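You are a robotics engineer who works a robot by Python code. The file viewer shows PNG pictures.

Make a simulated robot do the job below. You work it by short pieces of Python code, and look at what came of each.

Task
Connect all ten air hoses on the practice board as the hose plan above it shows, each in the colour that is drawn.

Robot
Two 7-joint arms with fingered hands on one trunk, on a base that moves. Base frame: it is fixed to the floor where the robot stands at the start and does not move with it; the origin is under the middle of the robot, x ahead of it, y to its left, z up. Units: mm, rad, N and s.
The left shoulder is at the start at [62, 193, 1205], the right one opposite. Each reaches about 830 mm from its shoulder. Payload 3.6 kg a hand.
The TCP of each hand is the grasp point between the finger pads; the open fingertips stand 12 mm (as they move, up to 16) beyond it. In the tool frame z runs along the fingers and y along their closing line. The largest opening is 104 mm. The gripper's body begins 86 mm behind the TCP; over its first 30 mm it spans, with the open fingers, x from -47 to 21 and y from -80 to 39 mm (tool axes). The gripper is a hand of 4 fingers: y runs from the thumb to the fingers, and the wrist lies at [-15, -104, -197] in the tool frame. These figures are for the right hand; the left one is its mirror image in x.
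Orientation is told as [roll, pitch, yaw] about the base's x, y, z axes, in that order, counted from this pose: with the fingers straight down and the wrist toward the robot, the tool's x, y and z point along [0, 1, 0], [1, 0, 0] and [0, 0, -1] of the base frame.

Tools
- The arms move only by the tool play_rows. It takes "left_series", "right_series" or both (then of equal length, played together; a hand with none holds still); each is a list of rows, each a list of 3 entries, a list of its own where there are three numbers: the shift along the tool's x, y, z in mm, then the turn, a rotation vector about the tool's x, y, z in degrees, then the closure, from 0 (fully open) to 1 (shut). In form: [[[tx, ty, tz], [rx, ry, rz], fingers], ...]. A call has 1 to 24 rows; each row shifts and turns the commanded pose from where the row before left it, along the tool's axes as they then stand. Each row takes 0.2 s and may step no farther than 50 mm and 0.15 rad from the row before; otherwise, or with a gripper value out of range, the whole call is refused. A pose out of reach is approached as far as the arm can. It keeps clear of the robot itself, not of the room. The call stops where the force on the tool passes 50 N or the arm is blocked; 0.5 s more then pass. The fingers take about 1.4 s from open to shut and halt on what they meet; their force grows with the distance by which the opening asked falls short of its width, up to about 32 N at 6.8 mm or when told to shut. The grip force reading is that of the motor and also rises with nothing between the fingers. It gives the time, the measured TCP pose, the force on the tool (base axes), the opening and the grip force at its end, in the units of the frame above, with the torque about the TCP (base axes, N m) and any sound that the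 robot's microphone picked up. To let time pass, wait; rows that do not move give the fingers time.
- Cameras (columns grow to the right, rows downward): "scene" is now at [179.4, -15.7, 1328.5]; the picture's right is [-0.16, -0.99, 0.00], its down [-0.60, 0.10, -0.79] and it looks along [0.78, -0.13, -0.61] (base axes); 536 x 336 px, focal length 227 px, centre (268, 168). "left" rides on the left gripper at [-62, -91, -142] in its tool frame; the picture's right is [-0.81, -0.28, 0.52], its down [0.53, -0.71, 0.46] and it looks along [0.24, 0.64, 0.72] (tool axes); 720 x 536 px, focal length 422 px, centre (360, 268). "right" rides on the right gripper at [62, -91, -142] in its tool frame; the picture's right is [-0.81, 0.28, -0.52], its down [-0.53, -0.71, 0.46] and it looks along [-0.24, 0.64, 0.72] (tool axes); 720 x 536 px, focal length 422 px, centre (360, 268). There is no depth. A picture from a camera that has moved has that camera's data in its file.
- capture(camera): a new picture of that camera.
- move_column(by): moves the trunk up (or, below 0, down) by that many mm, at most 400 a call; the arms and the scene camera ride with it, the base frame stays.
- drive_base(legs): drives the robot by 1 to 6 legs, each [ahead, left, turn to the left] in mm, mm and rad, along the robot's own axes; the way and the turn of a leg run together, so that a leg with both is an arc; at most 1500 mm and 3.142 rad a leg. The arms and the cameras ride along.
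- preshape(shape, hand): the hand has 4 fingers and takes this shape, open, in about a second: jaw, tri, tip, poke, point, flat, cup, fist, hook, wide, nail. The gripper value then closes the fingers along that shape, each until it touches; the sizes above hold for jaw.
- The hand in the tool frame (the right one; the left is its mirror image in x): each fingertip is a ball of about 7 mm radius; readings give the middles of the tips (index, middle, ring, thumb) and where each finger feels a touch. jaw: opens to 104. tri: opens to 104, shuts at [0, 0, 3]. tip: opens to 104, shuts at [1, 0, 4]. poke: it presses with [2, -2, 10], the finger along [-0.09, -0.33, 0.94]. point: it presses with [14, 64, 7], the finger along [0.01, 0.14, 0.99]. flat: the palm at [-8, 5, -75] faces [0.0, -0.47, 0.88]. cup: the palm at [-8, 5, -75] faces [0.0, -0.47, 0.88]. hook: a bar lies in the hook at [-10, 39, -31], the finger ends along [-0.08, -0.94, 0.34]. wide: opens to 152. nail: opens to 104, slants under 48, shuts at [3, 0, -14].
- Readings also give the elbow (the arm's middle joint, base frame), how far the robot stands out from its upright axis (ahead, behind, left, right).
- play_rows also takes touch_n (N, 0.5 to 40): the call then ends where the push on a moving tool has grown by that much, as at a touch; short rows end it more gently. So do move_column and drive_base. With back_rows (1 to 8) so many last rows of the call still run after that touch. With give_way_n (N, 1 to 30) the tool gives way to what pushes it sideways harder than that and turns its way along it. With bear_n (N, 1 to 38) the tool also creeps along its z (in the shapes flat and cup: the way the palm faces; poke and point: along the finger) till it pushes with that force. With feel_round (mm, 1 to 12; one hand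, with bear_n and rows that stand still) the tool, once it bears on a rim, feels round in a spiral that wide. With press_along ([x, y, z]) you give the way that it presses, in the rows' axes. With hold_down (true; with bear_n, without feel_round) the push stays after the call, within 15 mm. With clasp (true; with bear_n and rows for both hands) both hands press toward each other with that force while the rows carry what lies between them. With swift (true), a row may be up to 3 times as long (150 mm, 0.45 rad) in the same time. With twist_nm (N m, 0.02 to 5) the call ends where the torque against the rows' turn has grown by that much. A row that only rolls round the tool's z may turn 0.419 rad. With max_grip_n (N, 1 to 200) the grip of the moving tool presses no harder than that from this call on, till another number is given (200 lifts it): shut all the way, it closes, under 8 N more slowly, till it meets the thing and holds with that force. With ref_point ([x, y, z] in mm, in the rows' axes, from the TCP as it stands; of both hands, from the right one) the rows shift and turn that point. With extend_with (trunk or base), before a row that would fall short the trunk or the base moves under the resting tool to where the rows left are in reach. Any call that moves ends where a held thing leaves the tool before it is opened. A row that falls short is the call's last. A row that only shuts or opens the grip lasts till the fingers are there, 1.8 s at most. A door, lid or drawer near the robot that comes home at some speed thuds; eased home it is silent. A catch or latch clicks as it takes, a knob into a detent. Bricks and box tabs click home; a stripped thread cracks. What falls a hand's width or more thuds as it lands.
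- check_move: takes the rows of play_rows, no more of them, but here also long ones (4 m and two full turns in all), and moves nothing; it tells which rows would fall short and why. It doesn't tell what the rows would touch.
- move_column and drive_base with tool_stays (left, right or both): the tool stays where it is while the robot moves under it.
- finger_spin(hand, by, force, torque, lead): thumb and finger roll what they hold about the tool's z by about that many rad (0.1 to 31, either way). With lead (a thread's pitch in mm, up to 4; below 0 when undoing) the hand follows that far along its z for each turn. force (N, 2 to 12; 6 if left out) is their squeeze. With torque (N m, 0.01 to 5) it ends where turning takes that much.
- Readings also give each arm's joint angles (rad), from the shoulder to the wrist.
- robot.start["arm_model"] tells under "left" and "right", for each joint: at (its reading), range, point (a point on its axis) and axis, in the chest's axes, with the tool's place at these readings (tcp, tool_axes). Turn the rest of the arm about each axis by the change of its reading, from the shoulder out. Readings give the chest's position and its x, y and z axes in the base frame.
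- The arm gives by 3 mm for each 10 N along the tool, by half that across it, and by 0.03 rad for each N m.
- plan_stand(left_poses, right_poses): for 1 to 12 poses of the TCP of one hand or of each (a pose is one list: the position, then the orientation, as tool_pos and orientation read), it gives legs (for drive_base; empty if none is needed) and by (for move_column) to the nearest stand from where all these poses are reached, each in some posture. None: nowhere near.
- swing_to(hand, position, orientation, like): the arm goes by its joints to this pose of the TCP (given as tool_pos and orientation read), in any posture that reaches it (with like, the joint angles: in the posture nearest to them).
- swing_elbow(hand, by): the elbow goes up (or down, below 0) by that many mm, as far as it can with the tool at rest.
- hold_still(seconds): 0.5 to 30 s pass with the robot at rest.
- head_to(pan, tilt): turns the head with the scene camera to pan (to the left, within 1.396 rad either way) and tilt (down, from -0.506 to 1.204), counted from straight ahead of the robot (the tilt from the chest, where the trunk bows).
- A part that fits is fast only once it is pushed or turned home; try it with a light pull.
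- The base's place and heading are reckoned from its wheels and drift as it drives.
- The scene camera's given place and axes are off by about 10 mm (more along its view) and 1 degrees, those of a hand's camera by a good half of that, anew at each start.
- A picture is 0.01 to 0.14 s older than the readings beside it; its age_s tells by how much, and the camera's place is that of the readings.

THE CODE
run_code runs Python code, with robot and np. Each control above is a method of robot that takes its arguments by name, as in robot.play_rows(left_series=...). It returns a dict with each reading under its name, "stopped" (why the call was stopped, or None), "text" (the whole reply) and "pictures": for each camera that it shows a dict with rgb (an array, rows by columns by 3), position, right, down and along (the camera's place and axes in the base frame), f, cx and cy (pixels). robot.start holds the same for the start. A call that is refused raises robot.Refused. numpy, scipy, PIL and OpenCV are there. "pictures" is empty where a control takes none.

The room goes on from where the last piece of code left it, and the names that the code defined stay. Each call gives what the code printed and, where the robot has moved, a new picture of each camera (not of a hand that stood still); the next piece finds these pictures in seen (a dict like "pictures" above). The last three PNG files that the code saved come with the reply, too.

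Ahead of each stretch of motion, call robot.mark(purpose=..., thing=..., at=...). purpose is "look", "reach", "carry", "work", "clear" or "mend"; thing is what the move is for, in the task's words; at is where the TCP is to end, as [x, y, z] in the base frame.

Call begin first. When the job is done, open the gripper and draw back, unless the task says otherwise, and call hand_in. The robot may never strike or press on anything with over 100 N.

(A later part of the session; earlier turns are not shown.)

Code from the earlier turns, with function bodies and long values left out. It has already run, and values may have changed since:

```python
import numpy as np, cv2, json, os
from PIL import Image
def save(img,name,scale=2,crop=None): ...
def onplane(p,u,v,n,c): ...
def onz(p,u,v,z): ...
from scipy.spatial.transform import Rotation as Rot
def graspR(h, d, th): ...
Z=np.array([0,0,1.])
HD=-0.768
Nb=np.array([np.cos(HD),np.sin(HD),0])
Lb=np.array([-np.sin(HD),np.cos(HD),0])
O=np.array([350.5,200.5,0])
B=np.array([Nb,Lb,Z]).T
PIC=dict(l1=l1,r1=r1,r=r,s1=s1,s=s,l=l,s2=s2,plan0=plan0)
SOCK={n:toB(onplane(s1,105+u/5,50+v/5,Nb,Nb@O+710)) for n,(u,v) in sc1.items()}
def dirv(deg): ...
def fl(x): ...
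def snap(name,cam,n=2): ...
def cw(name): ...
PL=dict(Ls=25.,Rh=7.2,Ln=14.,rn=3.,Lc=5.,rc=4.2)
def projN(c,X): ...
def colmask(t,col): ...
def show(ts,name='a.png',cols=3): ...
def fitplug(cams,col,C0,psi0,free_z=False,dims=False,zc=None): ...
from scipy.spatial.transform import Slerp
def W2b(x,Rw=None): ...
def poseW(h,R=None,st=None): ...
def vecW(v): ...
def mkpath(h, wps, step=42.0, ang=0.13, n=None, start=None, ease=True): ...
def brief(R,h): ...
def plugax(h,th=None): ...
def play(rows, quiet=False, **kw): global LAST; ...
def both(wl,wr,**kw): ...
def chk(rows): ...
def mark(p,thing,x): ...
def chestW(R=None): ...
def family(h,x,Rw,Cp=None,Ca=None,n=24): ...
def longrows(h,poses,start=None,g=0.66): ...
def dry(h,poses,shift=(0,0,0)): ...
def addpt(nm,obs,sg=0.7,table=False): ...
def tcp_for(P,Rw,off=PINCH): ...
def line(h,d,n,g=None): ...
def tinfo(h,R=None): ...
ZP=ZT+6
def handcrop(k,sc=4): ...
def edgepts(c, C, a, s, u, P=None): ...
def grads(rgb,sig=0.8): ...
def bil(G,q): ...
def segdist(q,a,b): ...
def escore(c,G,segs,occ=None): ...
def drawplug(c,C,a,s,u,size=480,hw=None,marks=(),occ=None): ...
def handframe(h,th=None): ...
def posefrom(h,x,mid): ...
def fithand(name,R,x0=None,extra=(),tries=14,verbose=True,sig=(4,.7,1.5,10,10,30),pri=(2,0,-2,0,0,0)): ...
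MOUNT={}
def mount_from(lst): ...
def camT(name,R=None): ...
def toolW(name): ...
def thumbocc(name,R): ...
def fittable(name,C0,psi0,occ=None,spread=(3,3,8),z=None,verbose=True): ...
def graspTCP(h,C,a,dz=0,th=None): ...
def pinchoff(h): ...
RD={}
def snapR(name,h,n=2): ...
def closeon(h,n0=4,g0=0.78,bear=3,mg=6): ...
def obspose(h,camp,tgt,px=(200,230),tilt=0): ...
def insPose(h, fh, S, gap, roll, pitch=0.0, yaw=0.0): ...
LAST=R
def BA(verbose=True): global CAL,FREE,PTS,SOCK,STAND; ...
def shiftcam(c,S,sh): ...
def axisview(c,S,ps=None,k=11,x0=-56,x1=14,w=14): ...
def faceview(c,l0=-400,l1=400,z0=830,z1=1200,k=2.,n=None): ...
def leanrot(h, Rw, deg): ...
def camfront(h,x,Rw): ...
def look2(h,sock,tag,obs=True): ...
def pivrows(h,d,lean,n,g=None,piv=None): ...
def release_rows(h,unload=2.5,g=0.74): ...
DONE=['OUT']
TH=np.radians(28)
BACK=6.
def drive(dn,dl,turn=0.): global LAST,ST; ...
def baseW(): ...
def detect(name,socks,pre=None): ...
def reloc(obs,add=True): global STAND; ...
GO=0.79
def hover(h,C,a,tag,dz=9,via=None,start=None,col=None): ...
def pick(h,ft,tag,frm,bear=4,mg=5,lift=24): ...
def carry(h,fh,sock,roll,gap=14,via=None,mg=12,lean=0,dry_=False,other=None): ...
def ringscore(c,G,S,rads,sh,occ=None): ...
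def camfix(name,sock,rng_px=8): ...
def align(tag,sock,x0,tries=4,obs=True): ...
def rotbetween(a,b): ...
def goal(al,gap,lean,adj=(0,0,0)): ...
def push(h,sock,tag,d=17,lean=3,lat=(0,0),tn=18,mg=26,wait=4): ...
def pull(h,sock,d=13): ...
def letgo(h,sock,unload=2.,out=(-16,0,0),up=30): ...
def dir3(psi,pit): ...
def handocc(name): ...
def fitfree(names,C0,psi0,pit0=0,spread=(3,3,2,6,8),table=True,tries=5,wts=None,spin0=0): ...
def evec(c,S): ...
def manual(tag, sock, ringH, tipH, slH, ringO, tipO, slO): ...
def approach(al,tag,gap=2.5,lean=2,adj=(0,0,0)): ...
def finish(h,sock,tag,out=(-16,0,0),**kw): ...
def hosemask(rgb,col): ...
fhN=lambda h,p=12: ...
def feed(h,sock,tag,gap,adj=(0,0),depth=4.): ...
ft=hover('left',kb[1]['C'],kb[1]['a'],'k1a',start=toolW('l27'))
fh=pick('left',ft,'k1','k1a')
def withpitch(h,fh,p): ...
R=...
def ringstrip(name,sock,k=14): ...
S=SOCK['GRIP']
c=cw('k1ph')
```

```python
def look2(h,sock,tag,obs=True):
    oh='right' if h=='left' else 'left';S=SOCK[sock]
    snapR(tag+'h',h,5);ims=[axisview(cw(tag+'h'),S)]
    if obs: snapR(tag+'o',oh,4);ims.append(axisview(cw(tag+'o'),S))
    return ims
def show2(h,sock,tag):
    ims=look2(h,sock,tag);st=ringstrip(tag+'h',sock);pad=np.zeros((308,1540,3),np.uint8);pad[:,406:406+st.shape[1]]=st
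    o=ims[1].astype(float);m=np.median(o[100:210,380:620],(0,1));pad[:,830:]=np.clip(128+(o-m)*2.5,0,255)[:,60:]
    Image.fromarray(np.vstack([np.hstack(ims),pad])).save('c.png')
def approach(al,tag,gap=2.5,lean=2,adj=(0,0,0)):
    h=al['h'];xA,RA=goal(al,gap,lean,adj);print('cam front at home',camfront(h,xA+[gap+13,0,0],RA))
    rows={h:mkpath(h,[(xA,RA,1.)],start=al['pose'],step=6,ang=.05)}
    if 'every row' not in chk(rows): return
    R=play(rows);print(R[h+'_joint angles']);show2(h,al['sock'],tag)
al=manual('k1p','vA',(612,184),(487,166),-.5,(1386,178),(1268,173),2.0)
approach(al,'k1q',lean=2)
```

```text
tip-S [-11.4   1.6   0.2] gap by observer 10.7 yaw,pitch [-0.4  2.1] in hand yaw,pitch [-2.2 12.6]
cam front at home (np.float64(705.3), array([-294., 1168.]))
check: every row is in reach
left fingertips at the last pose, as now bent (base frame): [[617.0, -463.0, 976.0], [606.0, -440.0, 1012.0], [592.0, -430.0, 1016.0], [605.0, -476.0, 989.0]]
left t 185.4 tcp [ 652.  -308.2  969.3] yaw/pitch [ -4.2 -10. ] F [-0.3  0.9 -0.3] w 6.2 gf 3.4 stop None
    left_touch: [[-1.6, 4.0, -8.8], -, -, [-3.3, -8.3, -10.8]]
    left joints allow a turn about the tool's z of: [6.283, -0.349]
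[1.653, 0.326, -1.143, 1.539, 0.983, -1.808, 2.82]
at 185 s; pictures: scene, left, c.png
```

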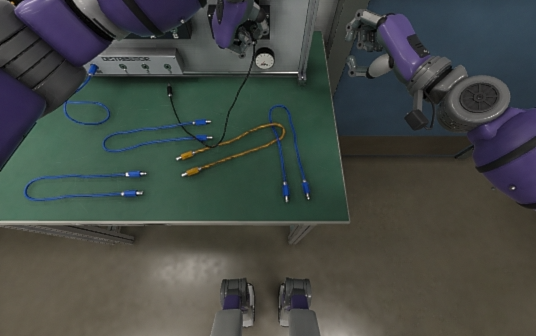

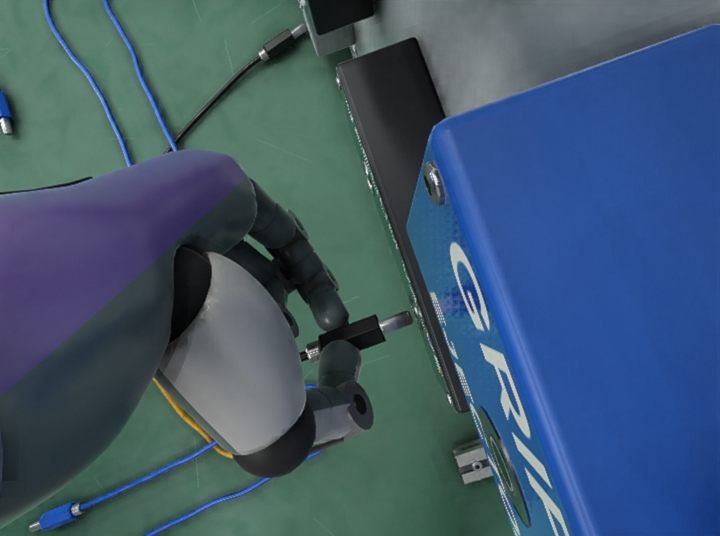

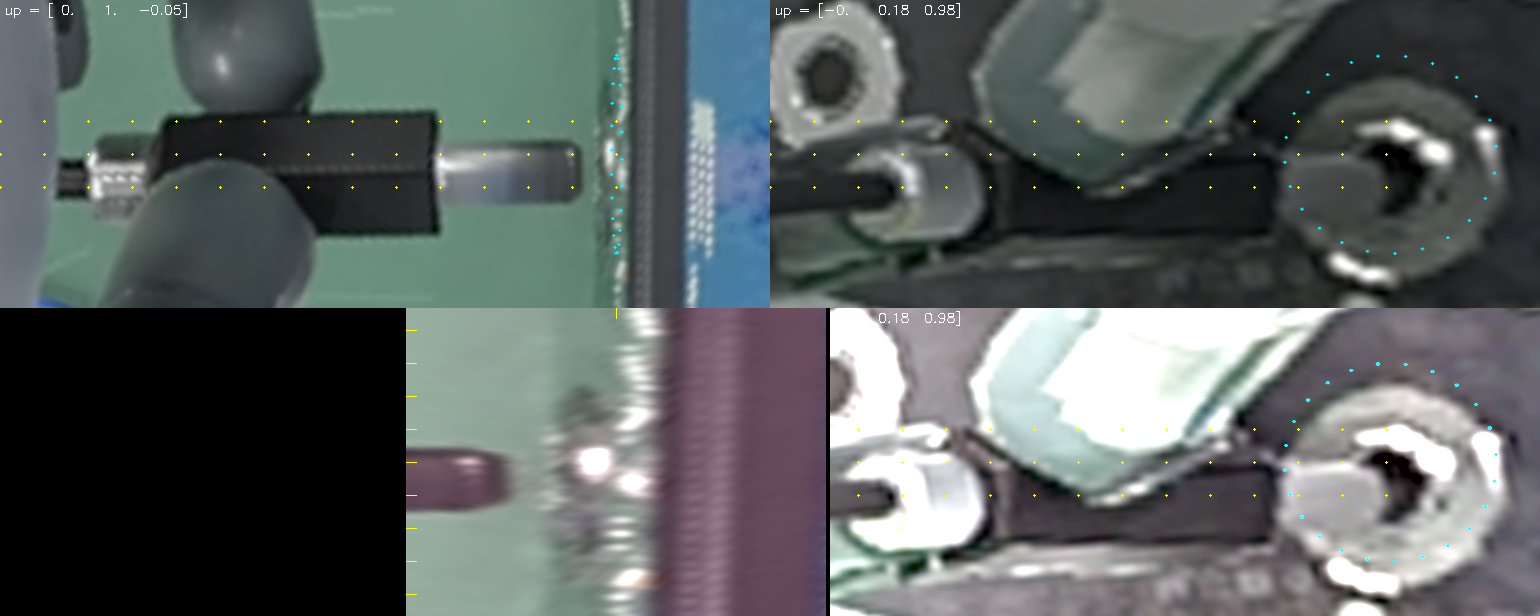

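```python
feed('left','vA','k1r',2.3,(-.35,.85));
```

```text
left t 186.9 tcp [ 657.1 -308.5  969.6] yaw/pitch [-4.2 -9.9] F [-2.   0.2  0. ] w 6.2 gf 3.6 stop None
    left_touch: [[-1.6, 4.3, -9.0], -, -, [-2.7, -6.9, -11.6]]
    left joints allow a turn about the tool's z of: [6.283, -0.524]
  tips W [ 656.9 -292.7  977.5] [ 655.9 -310.7  989.4] tool [-4.8, 8.5, -14.8] [-2.9, -13.0, -14.9] M [-0.04 -0.03  0.02]
at 187 s; pictures: scene, left, a.png
```

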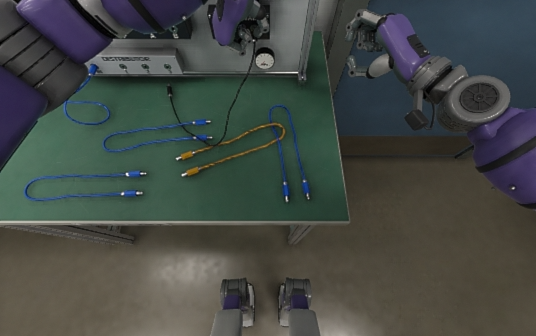

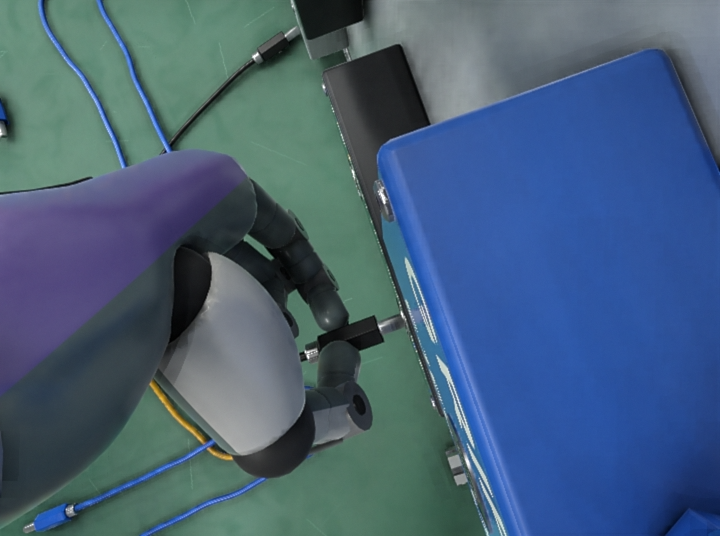

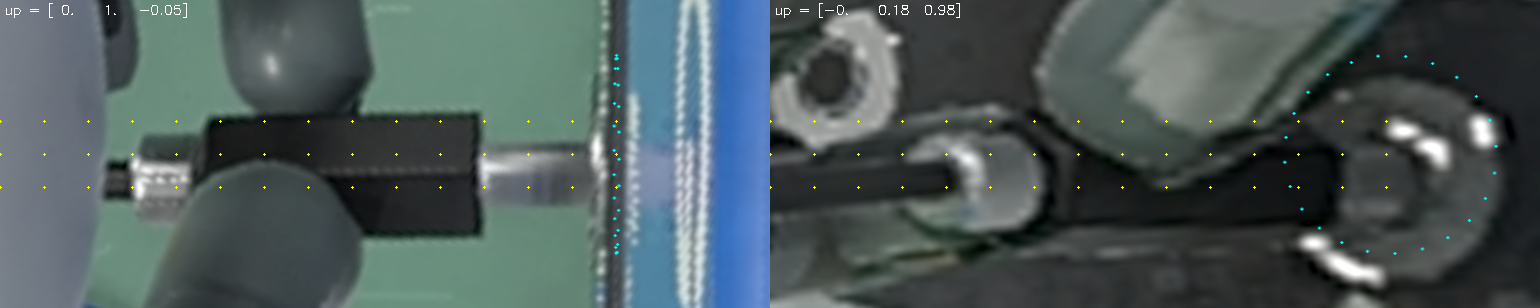

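```python
w=finish('left','vA','k1s',out=(-26,0,0),lat=(.3,.6))
if w:
    R=play(dict(left=mkpath('left',[w,(w[0]+[-35,45,0],None,GO)])))
    snap('s14','scene',4);snapR('l28','left');snapR('r15','right')
```

```text
left t 190.4 tcp [ 669.8 -309.4  969.8] yaw/pitch [-2.6 -7.8] F [-13.5  -0.7  -3.9] w 4.2 gf 25.6 stop None
    left_touch: [[-4.3, 4.1, -8.2], -, -, [-4.0, -7.1, -10.2]]
    left joints allow a turn about the tool's z of: [6.283, -0.524]
    heard: snap
  tips W [ 669.  -294.1  976.7] [ 666.5 -311.5  988.5] tool [-4.5, 8.7, -13.6] [-1.3, -12.2, -14.6] M [-0.03 -0.03  0.03]
left t 191.7 tcp [ 666.3 -310.3  969.2] yaw/pitch [-2.4 -7.5] F [ 5.9 -2.5 -3. ] w 4.1 gf 26.2 stop None
    left_touch: [[-5.7, 5.0, -7.7], -, -, [-6.2, -7.9, -10.1]]
    left joints allow a turn about the tool's z of: [6.283, -0.524]
  hand moved [-3.5 -0.9 -0.6]
left t 194.1 tcp [ 609.4 -247.4  993.8] yaw/pitch [-2.5 -7.5] F [1.  0.1 1.1] w 22.5 gf 0.2 stop None
    left joints allow a turn about the tool's z of: [6.283, -0.175]
at 194 s; pictures: scene, left, a.png
```

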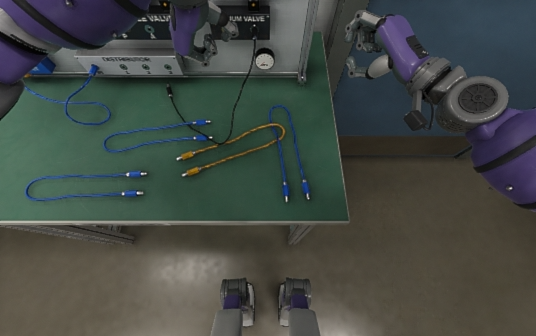

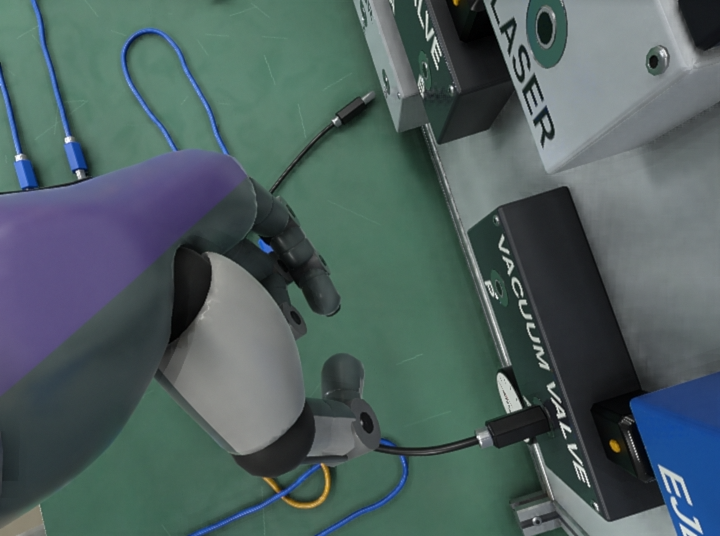

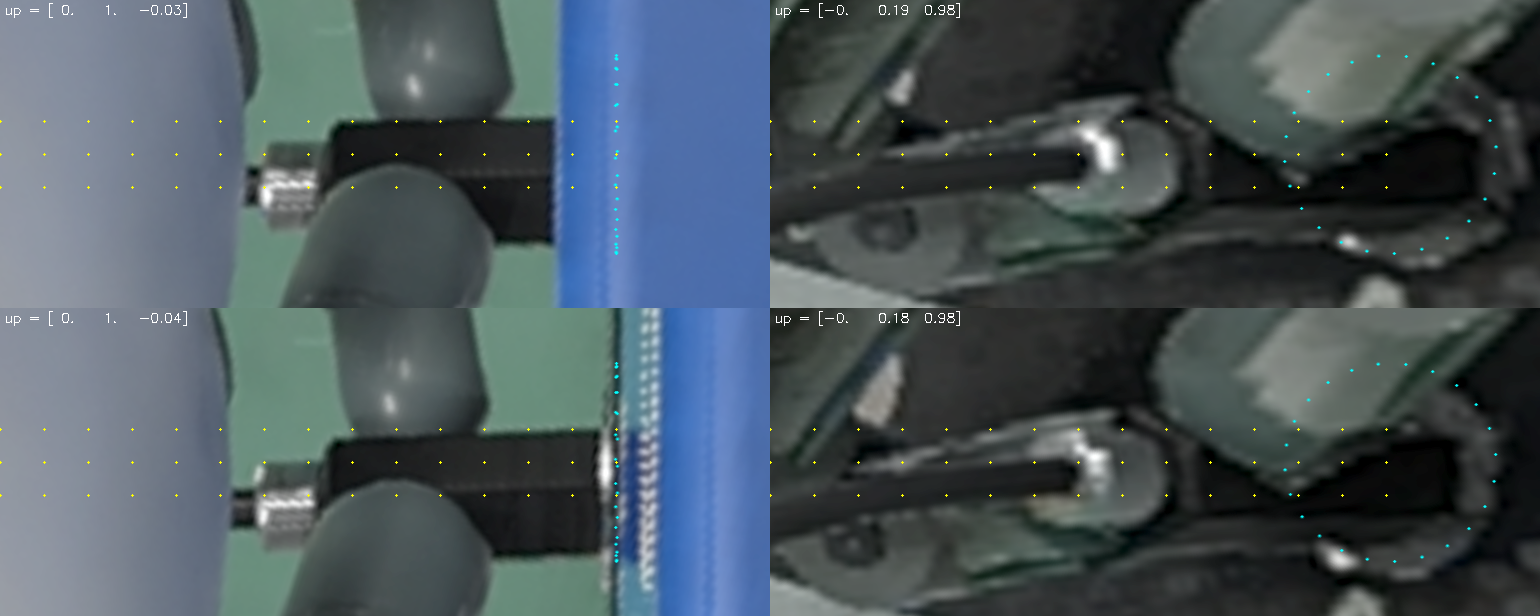

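```python
print(list(PIC)[-14:],DONE,PL)
save(PIC['l28']['rgb'],'a.png',1.5);save(PIC['s14']['rgb'],'b.png',2.5)
```

```text
['k1l', 'k1ph', 'k1po', 'k1qh', 'k1qo', 'k1rh', 'k1ro', 'k1sh', 'k1so', 'k1sxh', 'k1sxo', 's14', 'l28', 'r15'] ['OUT', 'fB', 'RED', 'IN', 'vA'] {'Ls': 24.5, 'Rh': 6.8, 'Ln': 13.0, 'rn': 2.8, 'Lc': 5.0, 'rc': 4.2}
at 194 s; pictures: a.png, b.png
```

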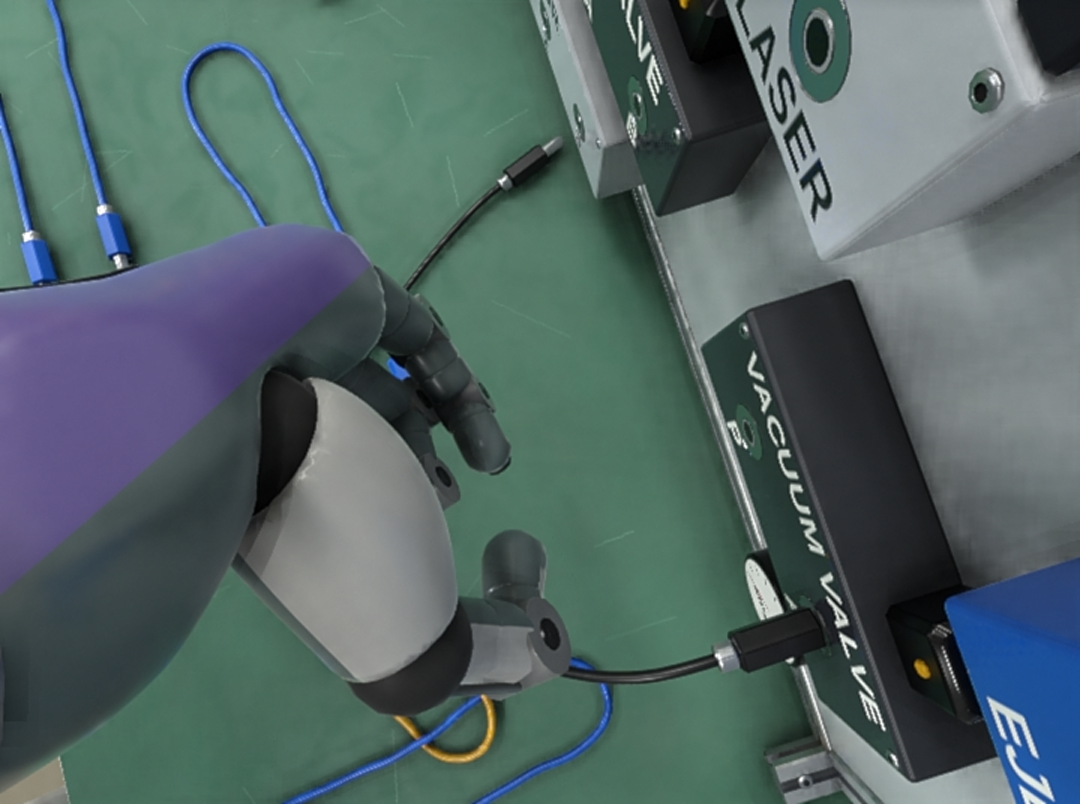

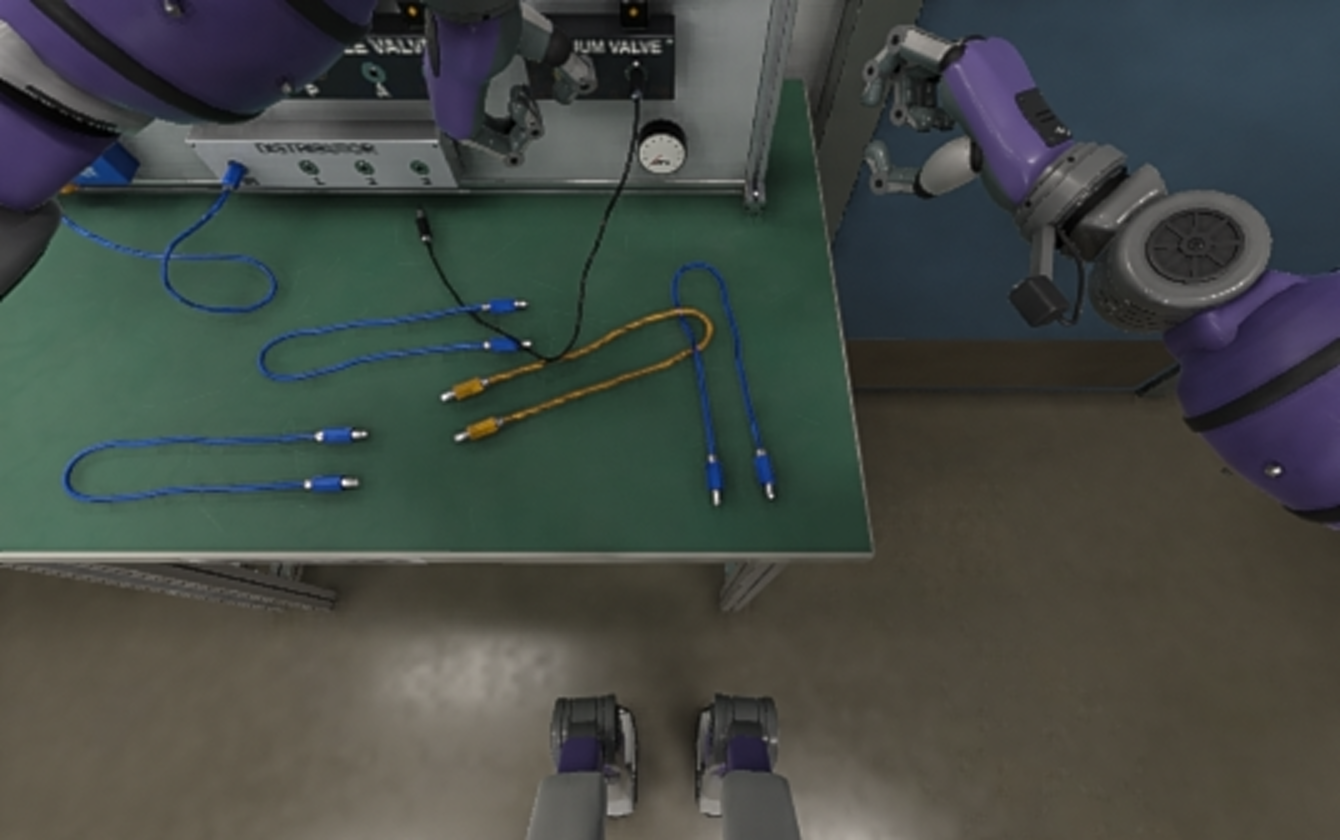

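```python
C0=onz(cw('l28'),352,111,ZP);print(C0,onz(cw('s14'),170,92,ZP))
ft2=fittable('l28',C0,12);show([ft2['img']])
xg,Rg=graspTCP('left',ft2['C'],ft2['a'],1);print(xg,camfront('left',xg,Rg),xg+Rg@MOUNT['left'][1])
print(dry('left',[(xg+[0,0,60],Rg),(xg,Rg)]))
print(poseW('left'),LAST['left_joint angles'])
```

```text
[662.02 -68.32 826.8 ] [659.14 -72.04 826.8 ]
l28 plug [660.4 -68.1 826.8] psi 19.6 spin -4 score [-424, -424, -424, -424, -424]
[658.63 -67.66 815.86] (np.float64(693.1), array([-171.,  986.])) [ 677.96 -157.38  970.35]
every row is in reach
(array([ 609.43, -247.43,  993.8 ]), array([[-0.94, -0.04,  0.35],
       [-0.23,  0.82, -0.52],
       [-0.27, -0.57, -0.78]])) [1.611, 0.548, -1.086, 1.861, 1.031, -1.88, 2.913]
at 194 s; pictures: scene, a.png
```

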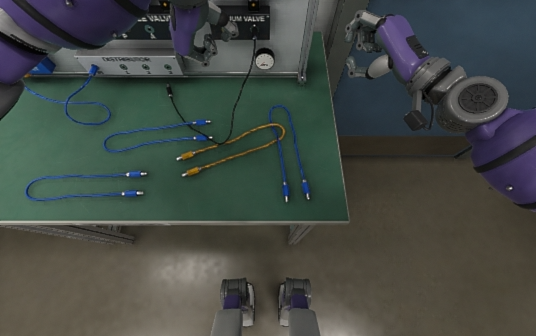

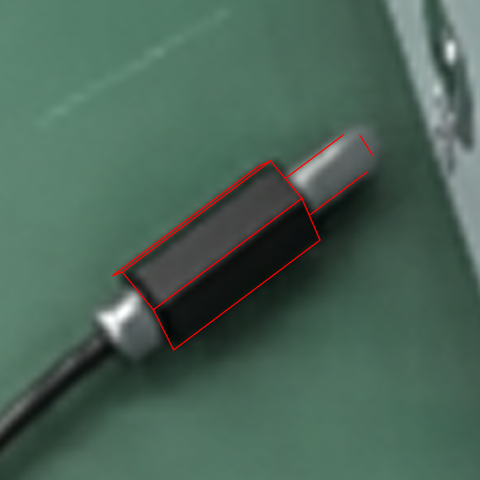

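```python
h='left';a_=dir3(15,3)
xg,Rg=graspTCP(h,ft2['C'],a_,9);print(xg,camfront(h,xg,Rg))
c=cw('l28');print([onplane(c,u/1.5,v/1.5,[1,0,0],685.8).round(0) for u,v in ((682,150),(660,213),(750,312),(703,345),(820,258))])
x0,R0=poseW(h);Rm_=Slerp([0,1],Rot.from_matrix([R0,Rg]))(0.7).as_matrix()
mark('reach','second plug of the black hose',xg-[0,0,9])
ft=hover(h,ft2['C'],a_,'k2A',via=[((625,-115,925),Rm_,GO)])
```

```text
[659.38 -67.33 824.12] (np.float64(676.2), array([-174.,  993.]))
[array([ 686., -162., 1007.]), array([ 686., -164.,  966.]), array([ 686., -212., 1014.]), array([ 686., -211.,  962.]), array([ 686., -212., 1058.])]
check: every row is in reach
left fingertips at the last pose, as now bent (base frame): [[771.0, -604.0, 961.0], [760.0, -565.0, 970.0], [768.0, -549.0, 971.0], [750.0, -583.0, 939.0]]
left t 198.0 tcp [ 681.4 -267.  1001.9] yaw/pitch [23.6  8.7] F [-6.7 -1.3  0.1] w 19.7 gf 0.0 stop stopped in row 13 (left hand): the force on the tool passed its limit at 57 N (the readings are from after the stop); the commanded pose is now the measured one
    left_touch: [[-5.6, 55.2, -36.6], -, -, -]
    left joints allow a turn about the tool's z of: [6.283, -1.571]
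    stops so far: 1, the hardest at 57 N
    stopped in row 13 (left hand): the force on the tool passed its limit at 57 N (the readings are from after the stop); the commanded pose is now the measured one
k2A plug [658.9 -69.  826.8] psi 20.5 spin 6 score [-338, -337, -337, -336, -305]
at 198 s; hardest force stop 57 N; pictures: scene, left, a.png
```

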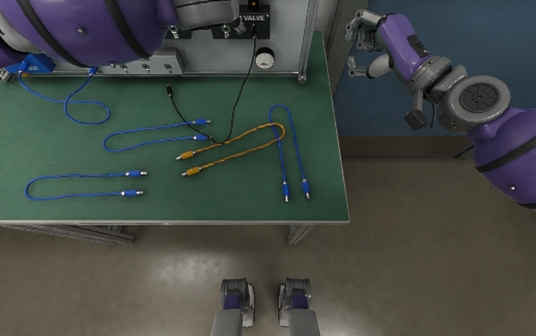

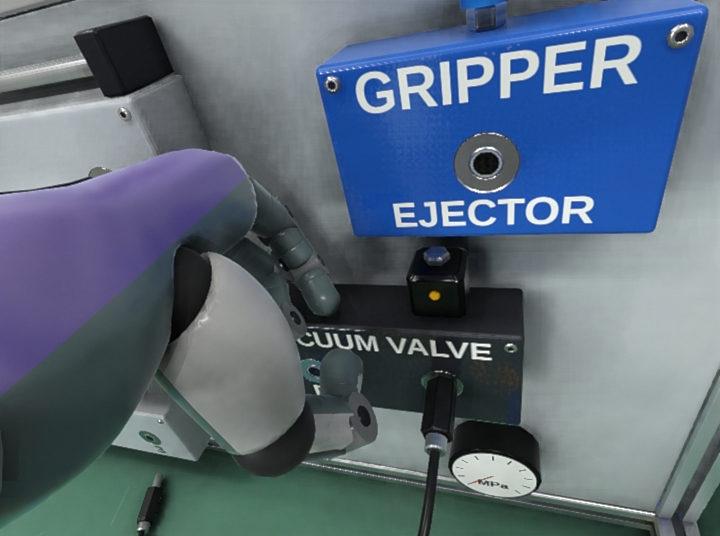

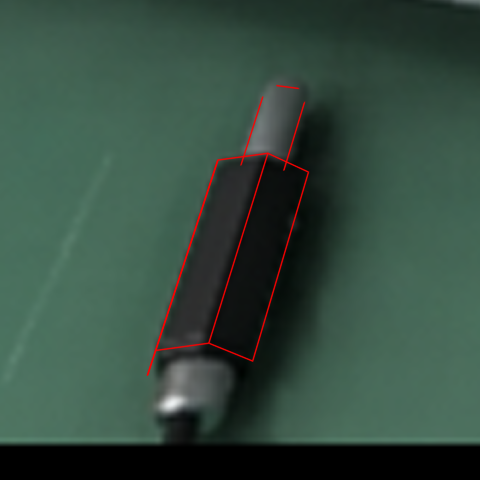

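```python
import types
def used(f):
    s=set()
    def rec(co):
        s.update(co.co_names)
        for k in co.co_consts:
            if isinstance(k,types.CodeType): rec(k)
    rec(f.__code__);return s
G_=globals();USED={}
for n_,f_ in list(G_.items()):
    if isinstance(f_,types.FunctionType) and f_.__globals__ is G_:
        for u_ in used(f_):
            if u_ in G_ and not isinstance(G_[u_],(types.FunctionType,types.ModuleType,type)): USED.setdefault(u_,[]).append(n_)
print({k:v[:4] for k,v in USED.items()})
print(LAST['text'])
```

```text
{'robot': ['cap', 'play', 'chk', 'mark'], 'R0': ['o2R', 'R2o'], 'AM': ['fk', 'ik', 'best_ik', 'family'], 'CA': ['chest'], 'rng': ['best_ik', 'family', 'fithand', 'fittable'], 'O': ['toB', 'frB', 'ortho', 'standRT'], 'B': ['toB', 'frB', 'standRT'], 'Z': ['ortho', 'fitplug', 'fittable', 'closeon'], 'Nb': ['ortho'], 'Lb': ['ortho'], 'CAL': ['camRT', 'BA', 'camT'], 'SOCK': ['BA', 'addobs', 'camfix', 'align'], 'STAND': ['BA', 'cw', 'W2b', 'poseW'], 'NSIG': ['BA'], 'FREE': ['BA', 'addpt'], 'ROWS': ['BA'], 'MOUNT': ['BA', 'camT', 'toolW', 'obspose'], 'x': ['BA', 'fitplug', 'fithand', 'fittable'], 'FH': ['BA'], 'META': ['BA', 'snap', 'cw', 'handcrop'], 'OBS': ['BA', 'addpt', 'reloc'], 'PTS': ['BA', 'addpt'], 'SPRI': ['BA', 'drive'], 'ZP': ['BA', 'fittable'], 'CAMS': ['BA'], 'FTT': ['BA'], 'PIC': ['BA', 'snap', 'cw', 'addobs'], 'ST': ['snap', 'W2b', 'poseW', 'vecW'], 'PL': ['parts', 'fitplug', 'edgepts', 'fithand'], 'LAST': ['poseW', 'play', 'chestW', 'tinfo'], 'GRIP': ['mkpath', 'play', 'line'], 'TH': ['plugax', 'handframe', 'graspTCP'], 'ZT': ['graspTCP', 'fitfree'], 'BACK': ['graspTCP'], 'RD': ['snapR', 'align', 'pick', 'handocc'], 'roll': ['ringscore'], 'RINGFIX': ['camfix'], 'RINGS': ['camfix', 'detect'], 'NF': ['faceview'], 'HD':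 ['baseW'], 'GO': ['hover', 'pick'], 'NAMES': ['carry', 'feed', 'pull', 'letgo'], 'DONE': ['letgo']}
time_s: 198.0
left_tool_pos: [656.8, -465.4, 1001.9]
left_orientation: [-0.429, -0.254, -0.247]
left_contact_force: [-5.8, 3.6, 0.1]
left_moment: [-0.16, -0.27, 0.11]
left_grip_width: 19.7
left_gripper_force: 0.0
left_shape: nail
left_fingertips: [[-2.5, 19.1, -12.7], [8.5, -3.1, -47.3], [24.7, -7.9, -54.4], [-1.6, -16.3, -15.3]]
left_touch: [[-5.6, 55.2, -36.6], -, -, -]
left_joint angles: [1.792, 0.592, -1.515, 1.915, 0.4, -1.445, 1.991]
left_elbow: [655.4, -74.0, 1148.4]
right_tool_pos: [457.8, -566.3, 989.9]
right_orientation: [0.403, -0.874, -0.437]
right_contact_force: [0.7, 0.0, 0.1]
right_moment: [-0.02, 0.02, 0.0]
right_grip_width: 21.3
right_gripper_force: 0.0
right_shape: nail
right_fingertips: [[2.1, 17.0, -13.5], [-8.8, -2.9, -47.4], [-25.1, -7.7, -54.7], [2.0, -18.9, -14.4]]
right_joint angles: [0.627, 1.028, -0.501, 2.005, -1.121, 0.017, 2.351]
right_elbow: [-46.9, -503.4, 1037.6]
left joints allow a turn about the tool's z of: [6.283, -1.571]
trunk travel left (down, up): [-435.0, 101.0]
robot x, y, heading: [178.6, -89.4, -0.755]
stands out: [644.0, 260.0, 403.0, 531.0]
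chest position: [209.7, -120.5, 1214.0]
chest axes: [[0.6581, -0.6245, -0.4206], [0.6884, 0.7253, 0.0002], [0.305, -0.2897, 0.9072]]
head pan, tilt: [0.0, 1.148]
stops so far: 1, the hardest at 57 N
stopped in row 13 (left hand): the force on the tool passed its limit at 57 N (the readings are from after the stop); the commanded pose is now the measured one
at 198 s; pictures: none, as the robot has not moved
```

```python
R0=np.array([[0,1,0],[1,0,0],[0,0,-1.]])
import copy,pickle
CRIT=['R0','O','B','Z','Nb','Lb','CAL','SOCK','MOUNT','ZP','ZT','PL','TH','BACK','GO','HD','RINGS','NF']
FROZEN={k:pickle.dumps(globals()[k]) for k in CRIT}
FFUN={k:v for k,v in globals().items() if isinstance(v,types.FunctionType) and not k.endswith('_')}
def guard():
    for k in CRIT: assert pickle.dumps(globals()[k])==FROZEN[k],'constant changed: '+k
    for k in FFUN: assert callable(globals()[k]),'function overwritten: '+k
def trace(h,rows):
    p,Q=poseW(h);out=[]
    for r in rows:
        p=p+Q@np.array(r[0]);Q=Q@Rot.from_rotvec(np.radians(r[1])).as_matrix();out.append((p.copy(),Q.copy()))
    return out
_play0=play;_chk0=chk
def play(rows,quiet=False,**kw):
    guard();return _play0(rows,quiet,**kw)
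def chk(rows):
    guard();t=_chk0(rows)
    for h,v in rows.items():
        tr=trace(h,v);print(' ',h,'ends at',tr[-1][0].round(0),'max n tcp',round(max(p[0] for p,Q in tr)),'cam',round(max(camfront(h,p,Q)[0] for p,Q in tr)),'min z',round(min(p[2] for p,Q in tr)))
    return t
print(O,B,Z,Nb,Lb,TH,BACK,GO,HD)
print(poseW('left'),toolW('k2A'));print(poseW('right'),toolW('r15'))
def plan1():
    h='left';xg,Rg=graspTCP(h,ft2['C'],a_,9);p,Q=poseW(h);Qm=Slerp([0,1],Rot.from_matrix([Q,Rg]))([.1,.7]).as_matrix()
    via=[(p+[-50,22,3],Qm[0],GO),((615,-115,930),Qm[1],GO)]
    rows={h:mkpath(h,via+[(xg+[0,0,16],Rg,GO),(xg,Rg,GO)],step=36)};chk(rows)
    print(np.array([t[0] for t in trace(h,rows[h])]).round(0));return via
via1=plan1()
```

```text
[350.5 200.5   0. ] [[ 0.72  0.69  0.  ]
 [-0.69  0.72  0.  ]
 [ 0.    0.    1.  ]] [0. 0. 1.] [ 0.72 -0.69  0.  ] [0.69 0.72 0.  ] 0.4886921905584123 6.0 0.79 -0.768
(array([ 681.39, -267.  , 1001.9 ]), array([[-0.35,  0.85,  0.4 ],
       [ 0.85,  0.47, -0.25],
       [-0.4 ,  0.25, -0.88]])) (array([ 681.22, -265.6 , 1000.93]), array([[-0.35,  0.85,  0.4 ],
       [ 0.85,  0.47, -0.25],
       [-0.4 ,  0.25, -0.88]]))
(array([ 605.26, -476.73,  989.9 ]), array([[-0.57,  0.61,  0.55],
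       [ 0.78,  0.2 ,  0.59],
       [ 0.25,  0.77, -0.59]])) (array([ 605.23, -478.29,  988.76]), array([[-0.57,  0.61,  0.55],
       [ 0.78,  0.2 ,  0.59],
       [ 0.25,  0.77, -0.59]]))
check: every row is in reach
left fingertips at the last pose, as now bent (base frame): [[781.0, -283.0, 835.0], [747.0, -291.0, 859.0], [729.0, -285.0, 858.0], [764.0, -314.0, 837.0]]
  left ends at [659. -67. 824.] max n tcp 662 cam 676 min z 824
[[ 662. -261. 1004.]
 [ 633. -247. 1005.]
 [ 627. -230. 1003.]
 [ 623. -211.  997.]
 [ 620. -190.  987.]
 [ 617. -168.  974.]
 [ 616. -147.  958.]
 [ 615. -128.  942.]
 [ 616. -110.  925.]
 [ 630.  -91.  901.]
 [ 649.  -75.  872.]
 [ 659.  -67.  841.]
 [ 659.  -67.  824.]]
at 198 s; pictures: scene
```

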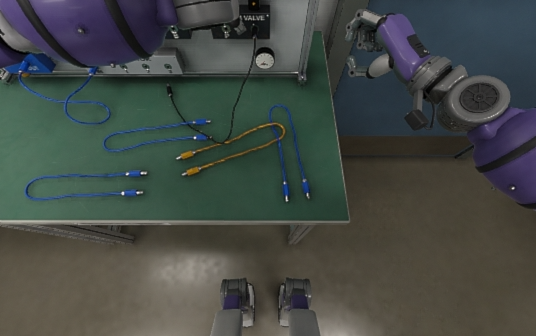

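```python
def go1():
    h='left';xg,Rg=graspTCP(h,ft2['C'],a_,9);p,Q=poseW(h);Qm=Slerp([0,1],Rot.from_matrix([Q,Rg]))([.03,.7]).as_matrix()
    via=[(p+[-52,6,3],Qm[0],GO),((612,-115,930),Qm[1],GO)]
    mark('mend','back off the board, then to the second plug of the black hose',xg-[0,0,9])
    return hover(h,ft2['C'],a_,'k2A',via=via)
ft=go1()
```

```text
check: every row is in reach
left fingertips at the last pose, as now bent (base frame): [[781.0, -283.0, 835.0], [746.0, -291.0, 859.0], [729.0, -285.0, 858.0], [763.0, -313.0, 837.0]]
  left ends at [659. -67. 824.] max n tcp 659 cam 676 min z 824
left t 201.0 tcp [656.9 -66.2 822. ] yaw/pitch [15.   2.2] F [-0.1  0.   0.2] w 23.0 gf 0.0 stop None
    left joints allow a turn about the tool's z of: [6.283, -2.967]
    stops so far: 1, the hardest at 57 N
k2A plug [662.4 -72.4 826.8] psi 20.9 spin 1 score [-510, -510, -506, -505, -503]
at 201 s; pictures: scene, left, a.png
```

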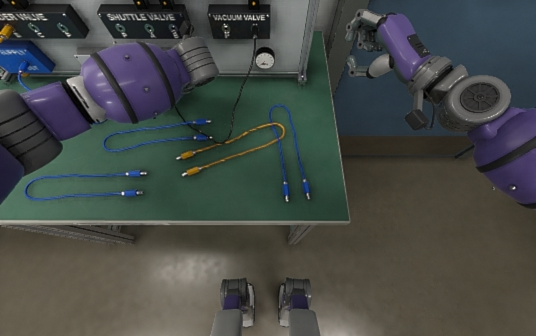

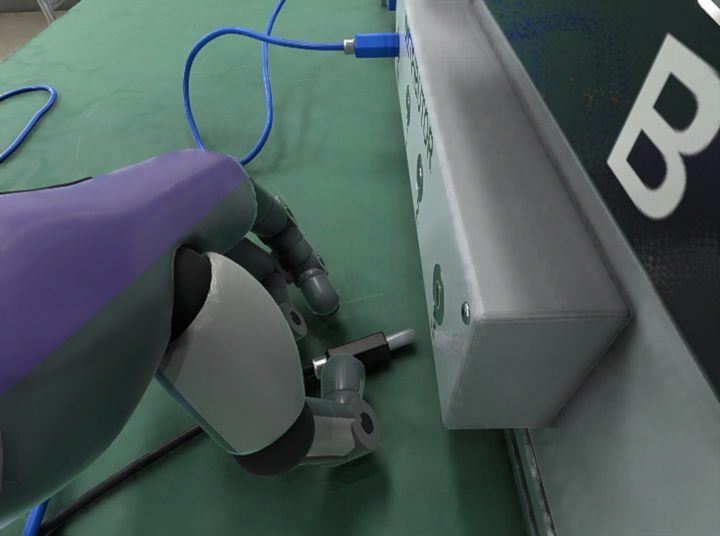

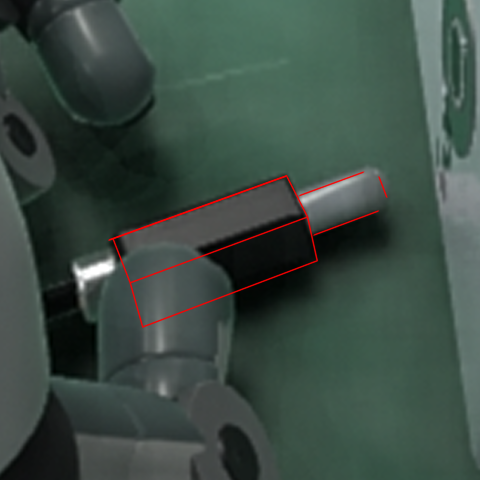

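```python
def pick(h,ft,tag,frm,bear=4,mg=5,lift=(0,0,24),a=None):
    a=ft['a'] if a is None else a
    xg,Rg=graspTCP(h,ft['C']-ft['a']*BACK+a*BACK,a,1.0)
    play({h:mkpath(h,[(xg,Rg,GO)],start=toolW(frm),n=2)},quiet=True)
    closeon(h,4,GO,bear,mg);snapR(tag+'c',h)
    R=play({h:line(h,lift,3)});tinfo(h);snapR(tag+'l',h)
    out=[fithand(k,RD[k],pri=(6,0,-3,0,p,0),sig=(4,.6,1.5,1.5,10,30),tries=4,verbose=False) for k,p in ((tag+'c',0),(tag+'l',4))]
    for o in out: print('along,left,up,yaw,pitch,spin',o['x'].round(1))
    show([o['img'] for o in out]);return out[1]
mark('reach','second plug of the black hose',ft['C'])
fh=pick('left',ft,'k2','k2A',lift=(-12,-3,22),a=dir3(16,3))
```

```text
left t 203.5 tcp [660.6 -72.3 814.8] yaw/pitch [16.   3.2] F [0.7 1.9 4.7] w 10.8 gf 1.1 stop None
    left_touch: [[1.2, 11.9, -9.1], -, -, [1.1, -13.2, -9.7]]
    left joints allow a turn about the tool's z of: [6.283, -3.142]
    stops so far: 1, the hardest at 57 N
  tips W [653.6 -62.  828.1] [659.  -87.3 829.3] tool [-3.6, 11.8, -13.4] [-2.6, -14.0, -15.3] M [-0.03  0.04  0.01]
left t 204.5 tcp [649.3 -75.7 834.3] yaw/pitch [15.7  3.2] F [ 0.6 -0.4  0.8] w 7.6 gf 2.7 stop None
    left_touch: [[-3.2, 3.4, -10.0], -, -, [-4.2, -8.2, -9.6]]
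    left joints allow a turn about the tool's z of: [6.283, -0.524]
    stops so far: 1, the hardest at 57 N
  tips W [643.5 -66.7 848.2] [648.3 -90.4 849.5] tool [-4.5, 10.2, -13.5] [-3.6, -13.9, -15.6] M [-0.   -0.01  0.04]
along,left,up,yaw,pitch,spin [ 6.1  0.3 -3.6  1.9 -5.6  4.4]
along,left,up,yaw,pitch,spin [ 5.4 -0.5 -4.5  0.2  9.9 -0.2]
at 205 s; pictures: scene, left, a.png
```

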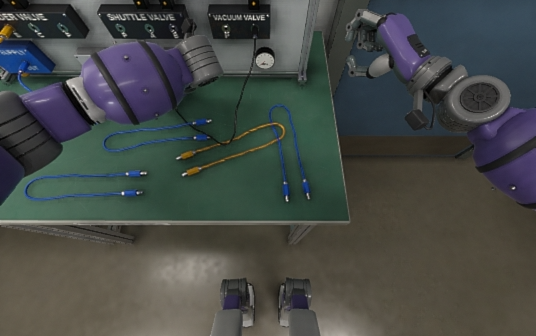

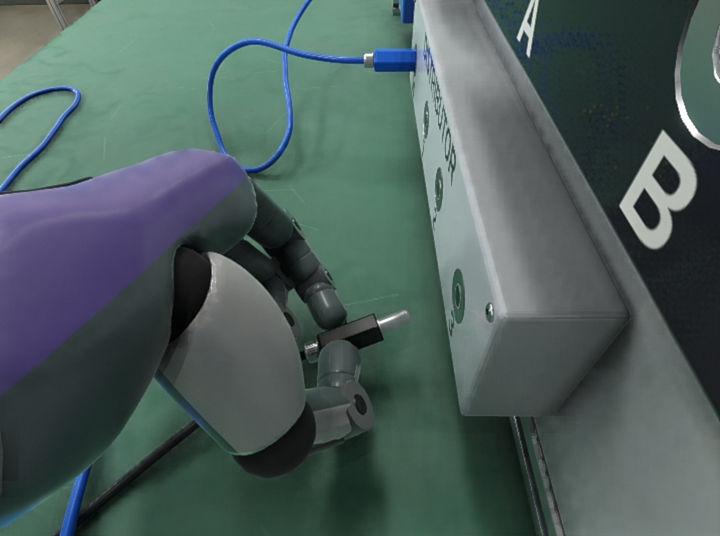

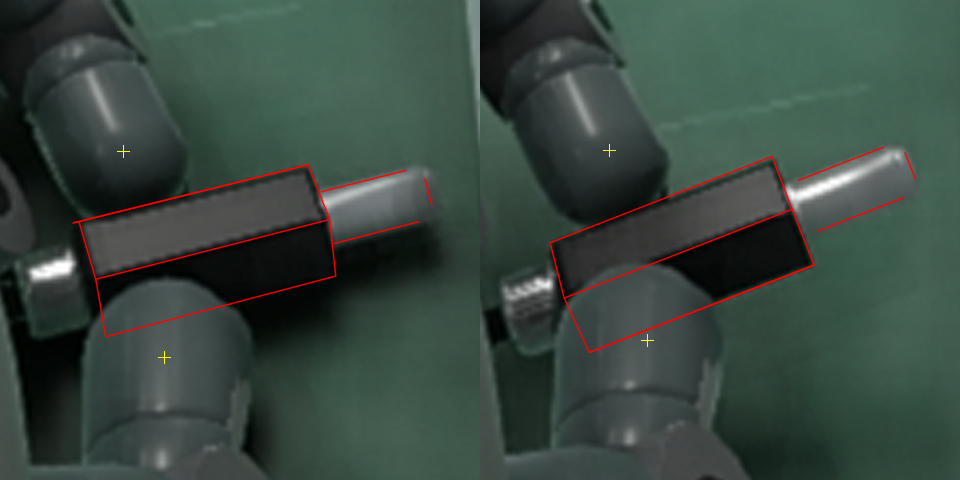

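```python
def viaR(h,fh,sock,roll,fr,lean=2):
    x1,R1=insPose(h,fh,SOCK[sock],14,roll);R1=leanrot(h,R1,lean)@R1;return list(Slerp([0,1],Rot.from_matrix([poseW(h)[1],R1]))(fr).as_matrix())
f13=withpitch('left',fh,13);Qs=viaR('left',f13,'GRIP',35,[.3,.8])
R=carry('left',f13,'GRIP',35,via=[((605,-110,925),Qs[0],1.),((590,-220,1050),Qs[1],1.)],lean=2,mg=8)
if R is not None: show2('left','GRIP','k2p')
```

```text
cam front at home (np.float64(702.0), array([-313., 1270.]))
check: every row is in reach
left fingertips at the last pose, as now bent (base frame): [[600.0, -469.0, 1077.0], [589.0, -446.0, 1112.0], [575.0, -435.0, 1116.0], [587.0, -482.0, 1091.0]]
  left ends at [ 643. -325. 1071.] max n tcp 643 cam 676 min z 847
left t 208.0 tcp [ 643.2 -325.4 1069.8] yaw/pitch [-6.5 -9.1] F [-0.1  0.  -1.3] w 6.2 gf 3.4 stop None
    left_touch: [[-1.2, 4.2, -10.3], -, -, [-2.2, -6.8, -10.2]]
    left joints allow a turn about the tool's z of: [6.283, -0.175]
    stops so far: 1, the hardest at 57 N
  tips W [ 642.7 -310.8 1075.3] [ 642.1 -327.6 1090.9] tool [-3.2, 8.8, -12.5] [-3.6, -13.9, -15.6] M [-0.   -0.06  0.  ]
[1.958, 0.319, -1.255, 1.532, 1.267, -1.826, 2.88]
at 208 s; pictures: scene, left, c.png
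```

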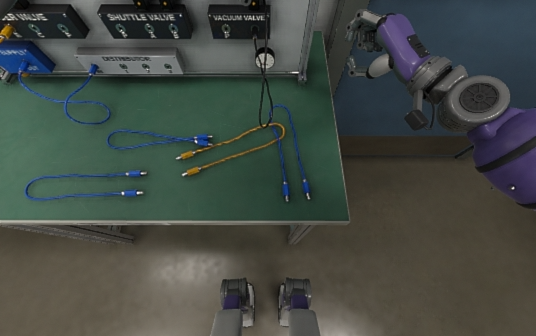

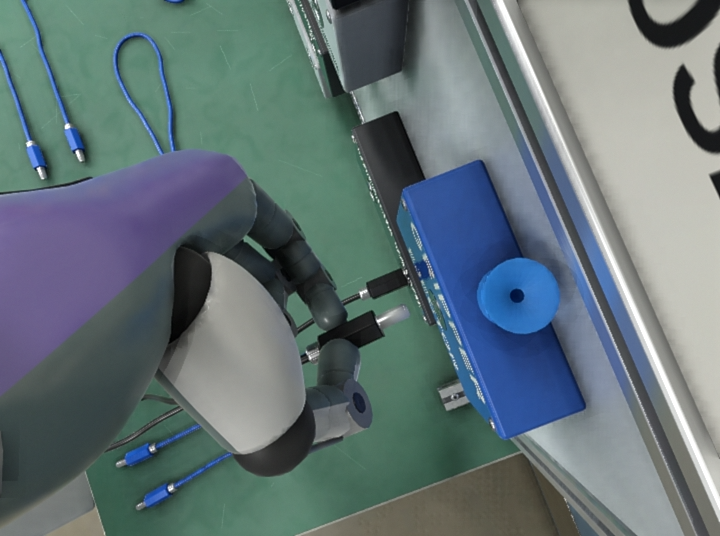

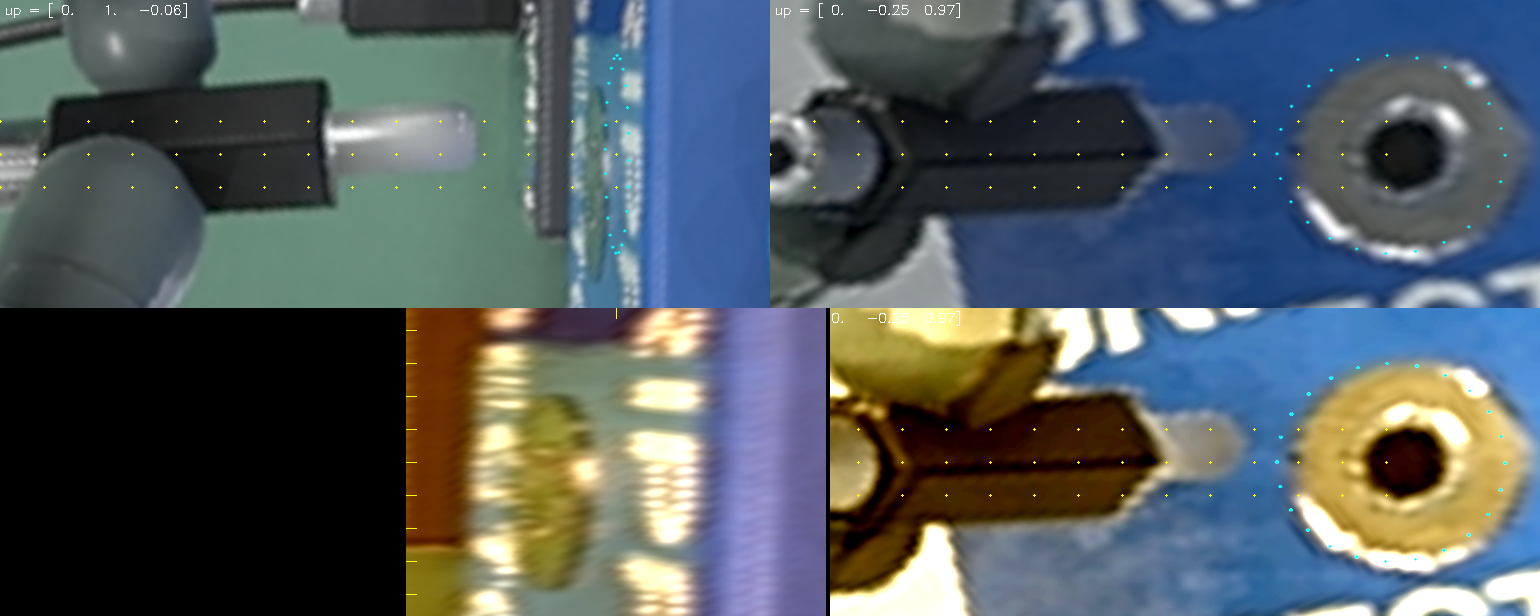

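```python
al=manual('k2p','GRIP',(595,184.5),(473,137),3.4,(1405,156),(1218,138),2.2)
approach(al,'k2q',lean=2)
```

```text
tip-S [-11.1   4.5   2.9] gap by observer 17.0 yaw,pitch [3.6 3.2] in hand yaw,pitch [ 1.  15.8]
cam front at home (np.float64(709.4), array([-314., 1267.]))
check: every row is in reach
left fingertips at the last pose, as now bent (base frame): [[603.0, -477.0, 1074.0], [595.0, -453.0, 1113.0], [583.0, -441.0, 1116.0], [591.0, -489.0, 1088.0]]
  left ends at [ 651. -329. 1068.] max n tcp 651 cam 692 min z 1068
left t 208.9 tcp [ 650.6 -329.3 1069.4] yaw/pitch [ -8.7 -10.6] F [-0.2 -0.5 -1. ] w 6.2 gf 3.5 stop None
    left_touch: [[-1.1, 4.1, -9.3], -, -, [-1.9, -6.4, -9.3]]
    left joints allow a turn about the tool's z of: [6.283, -0.349]
    stops so far: 1, the hardest at 57 N
[1.96, 0.298, -1.255, 1.463, 1.279, -1.815, 2.798]
at 209 s; pictures: scene, left, c.png
```

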